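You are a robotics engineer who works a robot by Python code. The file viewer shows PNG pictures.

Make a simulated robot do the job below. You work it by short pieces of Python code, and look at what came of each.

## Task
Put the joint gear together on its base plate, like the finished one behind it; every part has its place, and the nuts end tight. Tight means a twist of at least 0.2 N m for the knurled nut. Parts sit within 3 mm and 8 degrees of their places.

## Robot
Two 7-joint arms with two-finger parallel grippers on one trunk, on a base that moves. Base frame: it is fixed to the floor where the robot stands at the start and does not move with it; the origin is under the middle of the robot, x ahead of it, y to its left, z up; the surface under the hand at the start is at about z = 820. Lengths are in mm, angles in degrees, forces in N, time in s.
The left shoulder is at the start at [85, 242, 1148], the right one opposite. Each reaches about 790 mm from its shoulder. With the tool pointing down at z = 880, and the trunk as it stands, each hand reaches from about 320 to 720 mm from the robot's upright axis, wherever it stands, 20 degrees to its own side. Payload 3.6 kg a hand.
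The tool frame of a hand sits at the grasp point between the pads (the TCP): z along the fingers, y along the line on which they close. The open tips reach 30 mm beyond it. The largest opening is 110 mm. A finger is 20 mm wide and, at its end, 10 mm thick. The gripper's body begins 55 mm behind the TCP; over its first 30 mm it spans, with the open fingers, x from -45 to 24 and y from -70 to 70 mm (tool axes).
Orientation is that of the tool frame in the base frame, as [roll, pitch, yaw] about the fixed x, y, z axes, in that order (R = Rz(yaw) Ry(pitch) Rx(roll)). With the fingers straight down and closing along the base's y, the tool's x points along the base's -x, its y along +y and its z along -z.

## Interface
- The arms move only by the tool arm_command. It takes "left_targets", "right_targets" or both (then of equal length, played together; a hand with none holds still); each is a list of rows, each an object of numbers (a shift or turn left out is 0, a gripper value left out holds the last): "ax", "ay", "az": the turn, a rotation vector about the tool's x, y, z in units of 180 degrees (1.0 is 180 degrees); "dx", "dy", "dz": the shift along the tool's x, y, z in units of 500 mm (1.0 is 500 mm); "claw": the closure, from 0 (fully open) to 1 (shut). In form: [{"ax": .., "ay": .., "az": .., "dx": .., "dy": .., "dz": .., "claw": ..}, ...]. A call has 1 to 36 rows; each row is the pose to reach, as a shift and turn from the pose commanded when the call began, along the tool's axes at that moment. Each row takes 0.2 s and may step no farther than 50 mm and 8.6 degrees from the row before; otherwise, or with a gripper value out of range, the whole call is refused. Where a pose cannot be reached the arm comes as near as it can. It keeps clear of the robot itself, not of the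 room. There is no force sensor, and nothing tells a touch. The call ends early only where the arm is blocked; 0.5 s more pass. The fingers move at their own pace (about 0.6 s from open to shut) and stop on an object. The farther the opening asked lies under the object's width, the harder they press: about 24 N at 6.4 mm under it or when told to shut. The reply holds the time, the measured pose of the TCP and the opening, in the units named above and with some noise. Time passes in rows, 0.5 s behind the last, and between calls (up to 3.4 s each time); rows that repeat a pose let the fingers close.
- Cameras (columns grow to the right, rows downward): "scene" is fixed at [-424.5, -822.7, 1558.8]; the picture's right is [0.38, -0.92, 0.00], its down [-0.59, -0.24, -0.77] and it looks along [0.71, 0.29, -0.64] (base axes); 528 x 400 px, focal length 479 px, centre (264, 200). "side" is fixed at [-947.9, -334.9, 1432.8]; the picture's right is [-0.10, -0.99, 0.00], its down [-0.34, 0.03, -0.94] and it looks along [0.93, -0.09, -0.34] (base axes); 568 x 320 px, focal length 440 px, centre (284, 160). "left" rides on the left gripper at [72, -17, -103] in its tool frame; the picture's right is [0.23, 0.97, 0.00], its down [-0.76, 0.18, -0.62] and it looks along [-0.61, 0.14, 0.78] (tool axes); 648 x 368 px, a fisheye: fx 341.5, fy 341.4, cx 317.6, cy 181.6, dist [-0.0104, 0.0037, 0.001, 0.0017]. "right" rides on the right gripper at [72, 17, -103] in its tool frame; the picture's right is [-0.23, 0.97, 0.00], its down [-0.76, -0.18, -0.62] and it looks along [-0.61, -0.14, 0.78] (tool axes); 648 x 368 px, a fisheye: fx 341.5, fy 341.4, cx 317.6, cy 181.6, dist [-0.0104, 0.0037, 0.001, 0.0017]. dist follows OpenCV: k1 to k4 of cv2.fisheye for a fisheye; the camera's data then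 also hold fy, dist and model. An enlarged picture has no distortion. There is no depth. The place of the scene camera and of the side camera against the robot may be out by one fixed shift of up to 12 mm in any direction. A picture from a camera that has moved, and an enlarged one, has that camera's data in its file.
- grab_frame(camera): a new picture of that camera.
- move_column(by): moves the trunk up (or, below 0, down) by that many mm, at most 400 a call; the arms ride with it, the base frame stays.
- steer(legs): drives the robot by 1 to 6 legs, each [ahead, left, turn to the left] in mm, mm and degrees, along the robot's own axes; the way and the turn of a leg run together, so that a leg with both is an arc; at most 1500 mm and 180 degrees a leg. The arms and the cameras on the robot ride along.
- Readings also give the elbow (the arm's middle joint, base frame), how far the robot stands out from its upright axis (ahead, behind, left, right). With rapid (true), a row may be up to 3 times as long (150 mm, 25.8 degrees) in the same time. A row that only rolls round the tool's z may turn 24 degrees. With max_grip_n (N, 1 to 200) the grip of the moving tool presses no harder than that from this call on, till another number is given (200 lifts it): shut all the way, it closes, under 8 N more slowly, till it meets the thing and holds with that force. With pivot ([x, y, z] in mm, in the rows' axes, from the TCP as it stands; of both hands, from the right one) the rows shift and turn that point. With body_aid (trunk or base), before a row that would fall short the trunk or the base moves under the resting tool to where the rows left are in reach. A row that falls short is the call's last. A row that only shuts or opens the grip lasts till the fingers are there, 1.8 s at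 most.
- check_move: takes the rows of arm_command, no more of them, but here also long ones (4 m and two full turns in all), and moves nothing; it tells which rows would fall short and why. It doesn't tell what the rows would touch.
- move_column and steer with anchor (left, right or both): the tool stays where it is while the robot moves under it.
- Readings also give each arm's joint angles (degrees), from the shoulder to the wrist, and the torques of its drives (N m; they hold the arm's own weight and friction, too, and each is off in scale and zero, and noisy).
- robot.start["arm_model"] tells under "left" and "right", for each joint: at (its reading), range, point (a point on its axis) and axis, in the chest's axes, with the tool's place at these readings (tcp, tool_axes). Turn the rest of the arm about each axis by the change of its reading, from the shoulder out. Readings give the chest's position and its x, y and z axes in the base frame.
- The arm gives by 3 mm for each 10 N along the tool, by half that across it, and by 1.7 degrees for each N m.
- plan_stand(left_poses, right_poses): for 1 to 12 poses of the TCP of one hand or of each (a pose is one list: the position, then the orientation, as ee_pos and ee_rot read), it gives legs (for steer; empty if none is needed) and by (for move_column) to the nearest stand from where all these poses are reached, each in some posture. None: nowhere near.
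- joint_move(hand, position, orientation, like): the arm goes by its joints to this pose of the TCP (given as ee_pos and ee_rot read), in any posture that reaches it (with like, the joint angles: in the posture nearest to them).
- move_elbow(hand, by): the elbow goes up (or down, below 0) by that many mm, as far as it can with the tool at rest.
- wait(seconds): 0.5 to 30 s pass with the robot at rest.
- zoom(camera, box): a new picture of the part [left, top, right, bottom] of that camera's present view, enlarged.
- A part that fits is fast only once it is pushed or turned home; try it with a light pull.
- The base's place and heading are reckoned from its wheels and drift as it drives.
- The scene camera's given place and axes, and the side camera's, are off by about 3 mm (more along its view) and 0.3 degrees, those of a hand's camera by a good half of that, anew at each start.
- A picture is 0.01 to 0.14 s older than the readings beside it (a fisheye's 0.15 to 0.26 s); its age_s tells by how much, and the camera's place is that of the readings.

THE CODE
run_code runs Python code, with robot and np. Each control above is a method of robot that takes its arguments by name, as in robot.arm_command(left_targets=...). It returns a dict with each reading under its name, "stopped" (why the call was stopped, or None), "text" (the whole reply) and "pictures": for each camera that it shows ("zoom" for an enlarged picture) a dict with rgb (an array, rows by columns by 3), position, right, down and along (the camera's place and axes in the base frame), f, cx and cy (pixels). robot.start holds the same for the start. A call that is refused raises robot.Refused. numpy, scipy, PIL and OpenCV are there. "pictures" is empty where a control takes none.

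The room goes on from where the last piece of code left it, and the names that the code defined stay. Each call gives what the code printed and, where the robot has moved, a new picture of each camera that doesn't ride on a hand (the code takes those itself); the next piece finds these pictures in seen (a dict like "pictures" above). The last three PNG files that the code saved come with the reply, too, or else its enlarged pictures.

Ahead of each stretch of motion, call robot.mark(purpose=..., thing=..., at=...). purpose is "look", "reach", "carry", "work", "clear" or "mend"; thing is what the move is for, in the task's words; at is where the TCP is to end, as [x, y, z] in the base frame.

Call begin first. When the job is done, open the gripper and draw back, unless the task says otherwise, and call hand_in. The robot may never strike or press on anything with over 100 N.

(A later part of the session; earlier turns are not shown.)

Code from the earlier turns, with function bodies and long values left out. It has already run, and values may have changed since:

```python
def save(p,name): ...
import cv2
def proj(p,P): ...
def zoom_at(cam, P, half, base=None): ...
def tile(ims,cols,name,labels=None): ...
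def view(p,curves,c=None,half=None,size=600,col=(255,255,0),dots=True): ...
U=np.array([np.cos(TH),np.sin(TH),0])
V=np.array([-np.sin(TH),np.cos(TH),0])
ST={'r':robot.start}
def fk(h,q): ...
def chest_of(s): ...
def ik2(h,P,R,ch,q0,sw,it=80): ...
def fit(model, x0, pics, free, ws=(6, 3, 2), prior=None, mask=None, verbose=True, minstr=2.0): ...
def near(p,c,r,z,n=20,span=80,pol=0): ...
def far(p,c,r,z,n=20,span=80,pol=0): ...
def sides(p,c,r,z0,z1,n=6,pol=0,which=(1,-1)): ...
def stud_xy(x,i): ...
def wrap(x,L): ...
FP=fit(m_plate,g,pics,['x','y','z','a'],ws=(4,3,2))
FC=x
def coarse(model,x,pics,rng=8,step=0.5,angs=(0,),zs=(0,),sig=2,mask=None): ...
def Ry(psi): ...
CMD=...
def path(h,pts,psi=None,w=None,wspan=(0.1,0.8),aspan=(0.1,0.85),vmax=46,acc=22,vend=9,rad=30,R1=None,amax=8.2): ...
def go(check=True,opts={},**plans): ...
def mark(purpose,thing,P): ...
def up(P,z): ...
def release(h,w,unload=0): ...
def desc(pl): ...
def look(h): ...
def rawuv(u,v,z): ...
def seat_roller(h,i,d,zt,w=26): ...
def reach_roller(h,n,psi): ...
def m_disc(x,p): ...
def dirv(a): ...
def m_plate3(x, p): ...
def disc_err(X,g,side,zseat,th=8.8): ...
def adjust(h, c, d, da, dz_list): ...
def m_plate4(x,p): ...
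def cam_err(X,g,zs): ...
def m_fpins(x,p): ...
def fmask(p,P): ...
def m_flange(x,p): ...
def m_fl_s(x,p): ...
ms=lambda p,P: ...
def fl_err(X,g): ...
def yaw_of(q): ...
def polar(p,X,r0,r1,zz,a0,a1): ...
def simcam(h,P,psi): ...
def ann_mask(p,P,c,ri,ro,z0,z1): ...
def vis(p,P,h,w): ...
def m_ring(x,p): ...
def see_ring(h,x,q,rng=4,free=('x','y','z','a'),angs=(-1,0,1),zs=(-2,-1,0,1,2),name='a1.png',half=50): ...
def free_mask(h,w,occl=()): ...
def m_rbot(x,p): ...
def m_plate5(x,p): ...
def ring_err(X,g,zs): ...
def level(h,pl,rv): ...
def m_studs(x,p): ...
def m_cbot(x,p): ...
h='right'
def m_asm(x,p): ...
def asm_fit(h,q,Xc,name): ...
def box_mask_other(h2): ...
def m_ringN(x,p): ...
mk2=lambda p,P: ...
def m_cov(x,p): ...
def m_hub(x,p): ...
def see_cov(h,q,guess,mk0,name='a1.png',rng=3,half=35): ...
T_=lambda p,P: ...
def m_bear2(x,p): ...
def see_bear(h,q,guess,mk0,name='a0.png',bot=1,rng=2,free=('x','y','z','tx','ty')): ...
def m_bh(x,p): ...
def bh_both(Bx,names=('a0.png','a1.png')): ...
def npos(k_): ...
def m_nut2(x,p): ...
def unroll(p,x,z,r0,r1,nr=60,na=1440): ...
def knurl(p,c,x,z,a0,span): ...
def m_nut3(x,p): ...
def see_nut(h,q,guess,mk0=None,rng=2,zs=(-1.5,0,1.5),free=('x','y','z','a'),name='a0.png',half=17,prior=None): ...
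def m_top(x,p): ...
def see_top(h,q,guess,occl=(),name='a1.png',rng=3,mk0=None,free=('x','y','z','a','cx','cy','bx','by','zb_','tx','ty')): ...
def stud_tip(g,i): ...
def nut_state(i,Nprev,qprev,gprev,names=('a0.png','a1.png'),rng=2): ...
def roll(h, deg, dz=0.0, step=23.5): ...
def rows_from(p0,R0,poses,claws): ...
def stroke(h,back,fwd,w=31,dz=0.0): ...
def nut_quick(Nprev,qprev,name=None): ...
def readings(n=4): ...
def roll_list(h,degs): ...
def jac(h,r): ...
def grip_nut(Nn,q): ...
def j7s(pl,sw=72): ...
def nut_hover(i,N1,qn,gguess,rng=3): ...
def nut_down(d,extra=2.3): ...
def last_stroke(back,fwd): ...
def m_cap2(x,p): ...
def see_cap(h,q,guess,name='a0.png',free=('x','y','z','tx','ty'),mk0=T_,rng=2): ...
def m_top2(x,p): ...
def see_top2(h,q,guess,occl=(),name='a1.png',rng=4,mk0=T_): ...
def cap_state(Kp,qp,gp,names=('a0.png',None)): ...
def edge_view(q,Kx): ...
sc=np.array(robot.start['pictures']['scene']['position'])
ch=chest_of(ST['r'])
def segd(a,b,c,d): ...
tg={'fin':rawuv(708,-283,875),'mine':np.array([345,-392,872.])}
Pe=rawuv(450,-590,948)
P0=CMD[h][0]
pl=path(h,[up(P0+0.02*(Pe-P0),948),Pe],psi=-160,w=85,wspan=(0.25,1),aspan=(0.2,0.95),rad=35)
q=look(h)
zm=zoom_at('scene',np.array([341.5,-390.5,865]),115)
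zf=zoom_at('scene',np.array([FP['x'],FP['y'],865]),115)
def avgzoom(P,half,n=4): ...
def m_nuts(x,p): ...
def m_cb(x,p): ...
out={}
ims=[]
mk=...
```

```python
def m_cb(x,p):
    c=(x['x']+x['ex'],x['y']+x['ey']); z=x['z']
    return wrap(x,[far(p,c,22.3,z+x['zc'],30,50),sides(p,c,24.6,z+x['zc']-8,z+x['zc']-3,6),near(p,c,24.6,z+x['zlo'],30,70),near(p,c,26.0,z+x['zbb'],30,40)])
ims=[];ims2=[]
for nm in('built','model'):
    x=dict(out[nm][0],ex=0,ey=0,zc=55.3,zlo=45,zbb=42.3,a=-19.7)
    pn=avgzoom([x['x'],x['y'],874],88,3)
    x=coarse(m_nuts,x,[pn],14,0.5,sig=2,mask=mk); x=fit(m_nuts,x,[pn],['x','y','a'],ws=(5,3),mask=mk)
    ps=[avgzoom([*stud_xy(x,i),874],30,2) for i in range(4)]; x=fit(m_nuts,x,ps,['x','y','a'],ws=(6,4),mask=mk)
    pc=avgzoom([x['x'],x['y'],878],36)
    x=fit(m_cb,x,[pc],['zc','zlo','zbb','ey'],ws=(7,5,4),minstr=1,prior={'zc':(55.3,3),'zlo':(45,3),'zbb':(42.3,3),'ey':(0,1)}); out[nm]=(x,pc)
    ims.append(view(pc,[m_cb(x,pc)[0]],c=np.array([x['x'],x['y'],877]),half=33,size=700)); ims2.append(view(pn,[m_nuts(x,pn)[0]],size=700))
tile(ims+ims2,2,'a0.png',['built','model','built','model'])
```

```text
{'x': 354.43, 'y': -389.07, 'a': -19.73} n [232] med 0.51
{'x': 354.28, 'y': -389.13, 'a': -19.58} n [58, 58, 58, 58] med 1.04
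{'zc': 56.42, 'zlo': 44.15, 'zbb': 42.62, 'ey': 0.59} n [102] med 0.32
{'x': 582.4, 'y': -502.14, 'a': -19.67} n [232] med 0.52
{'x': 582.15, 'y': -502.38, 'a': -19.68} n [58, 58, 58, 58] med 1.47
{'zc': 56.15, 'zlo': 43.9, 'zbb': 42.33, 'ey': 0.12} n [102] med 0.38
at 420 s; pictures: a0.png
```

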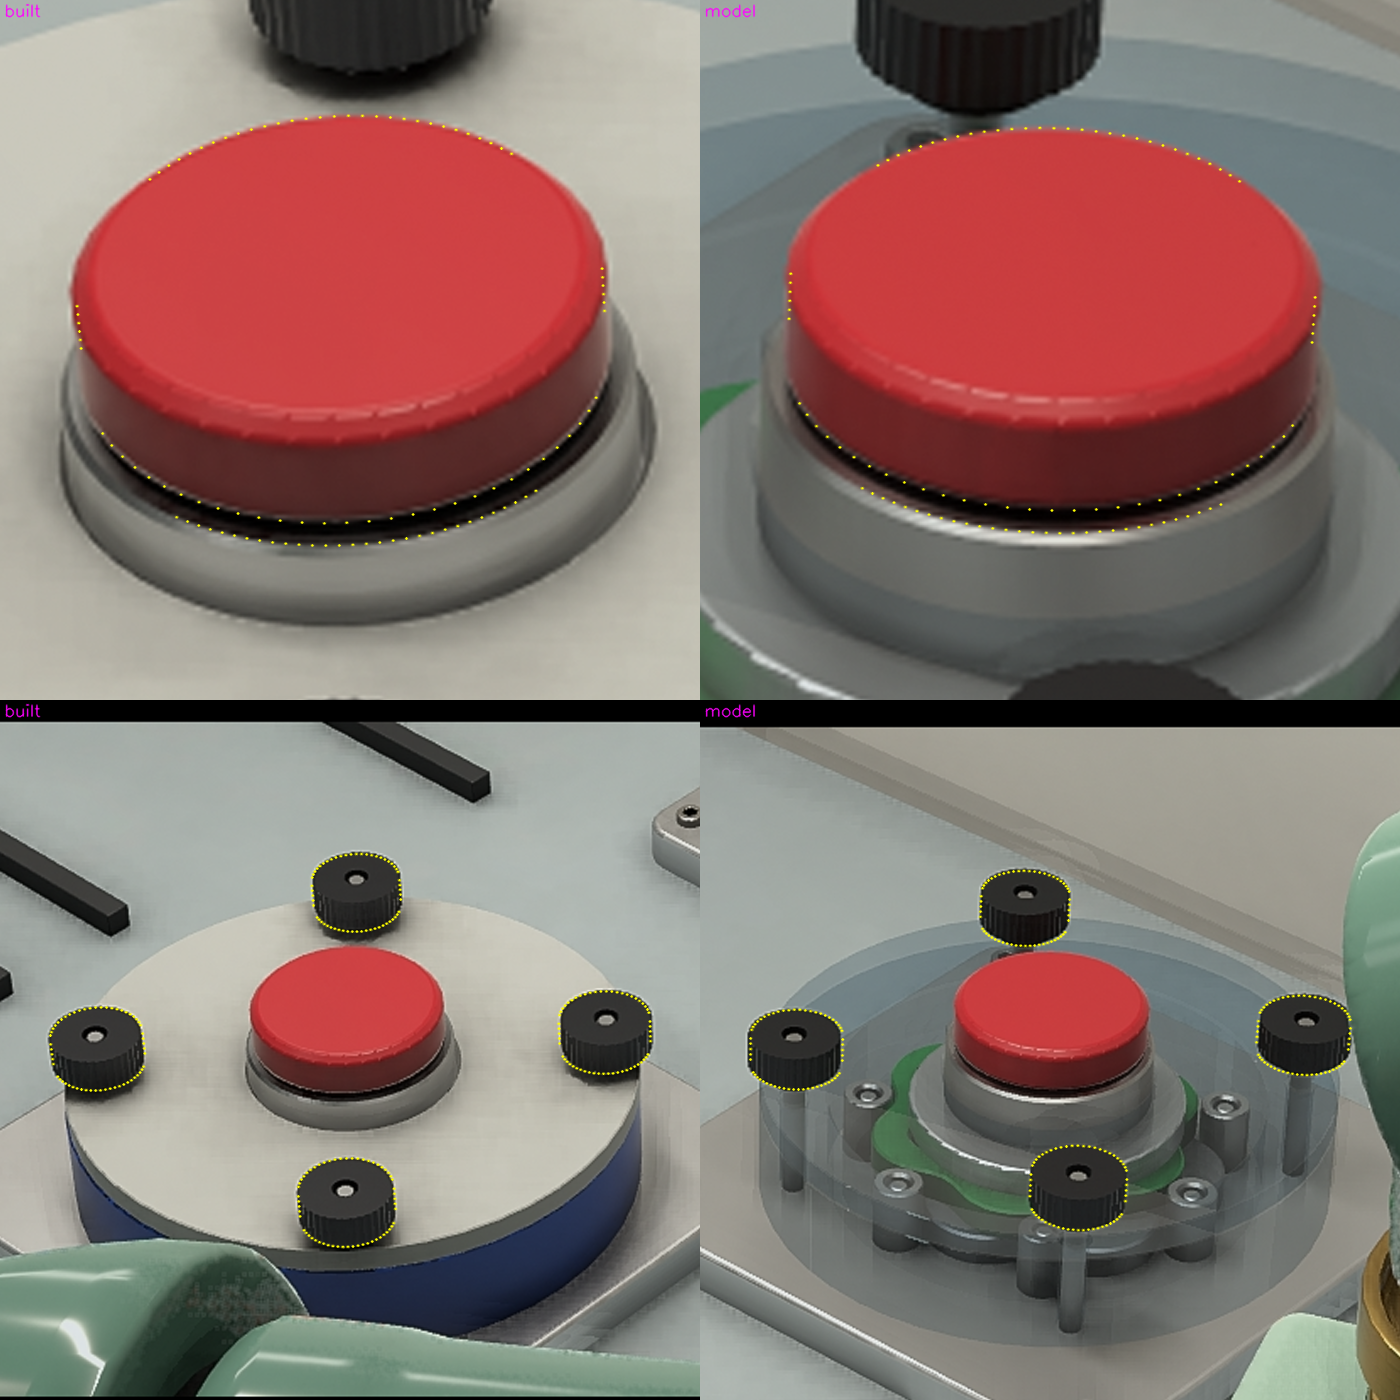

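Request:
hand_in()

```text
Handed in.
```

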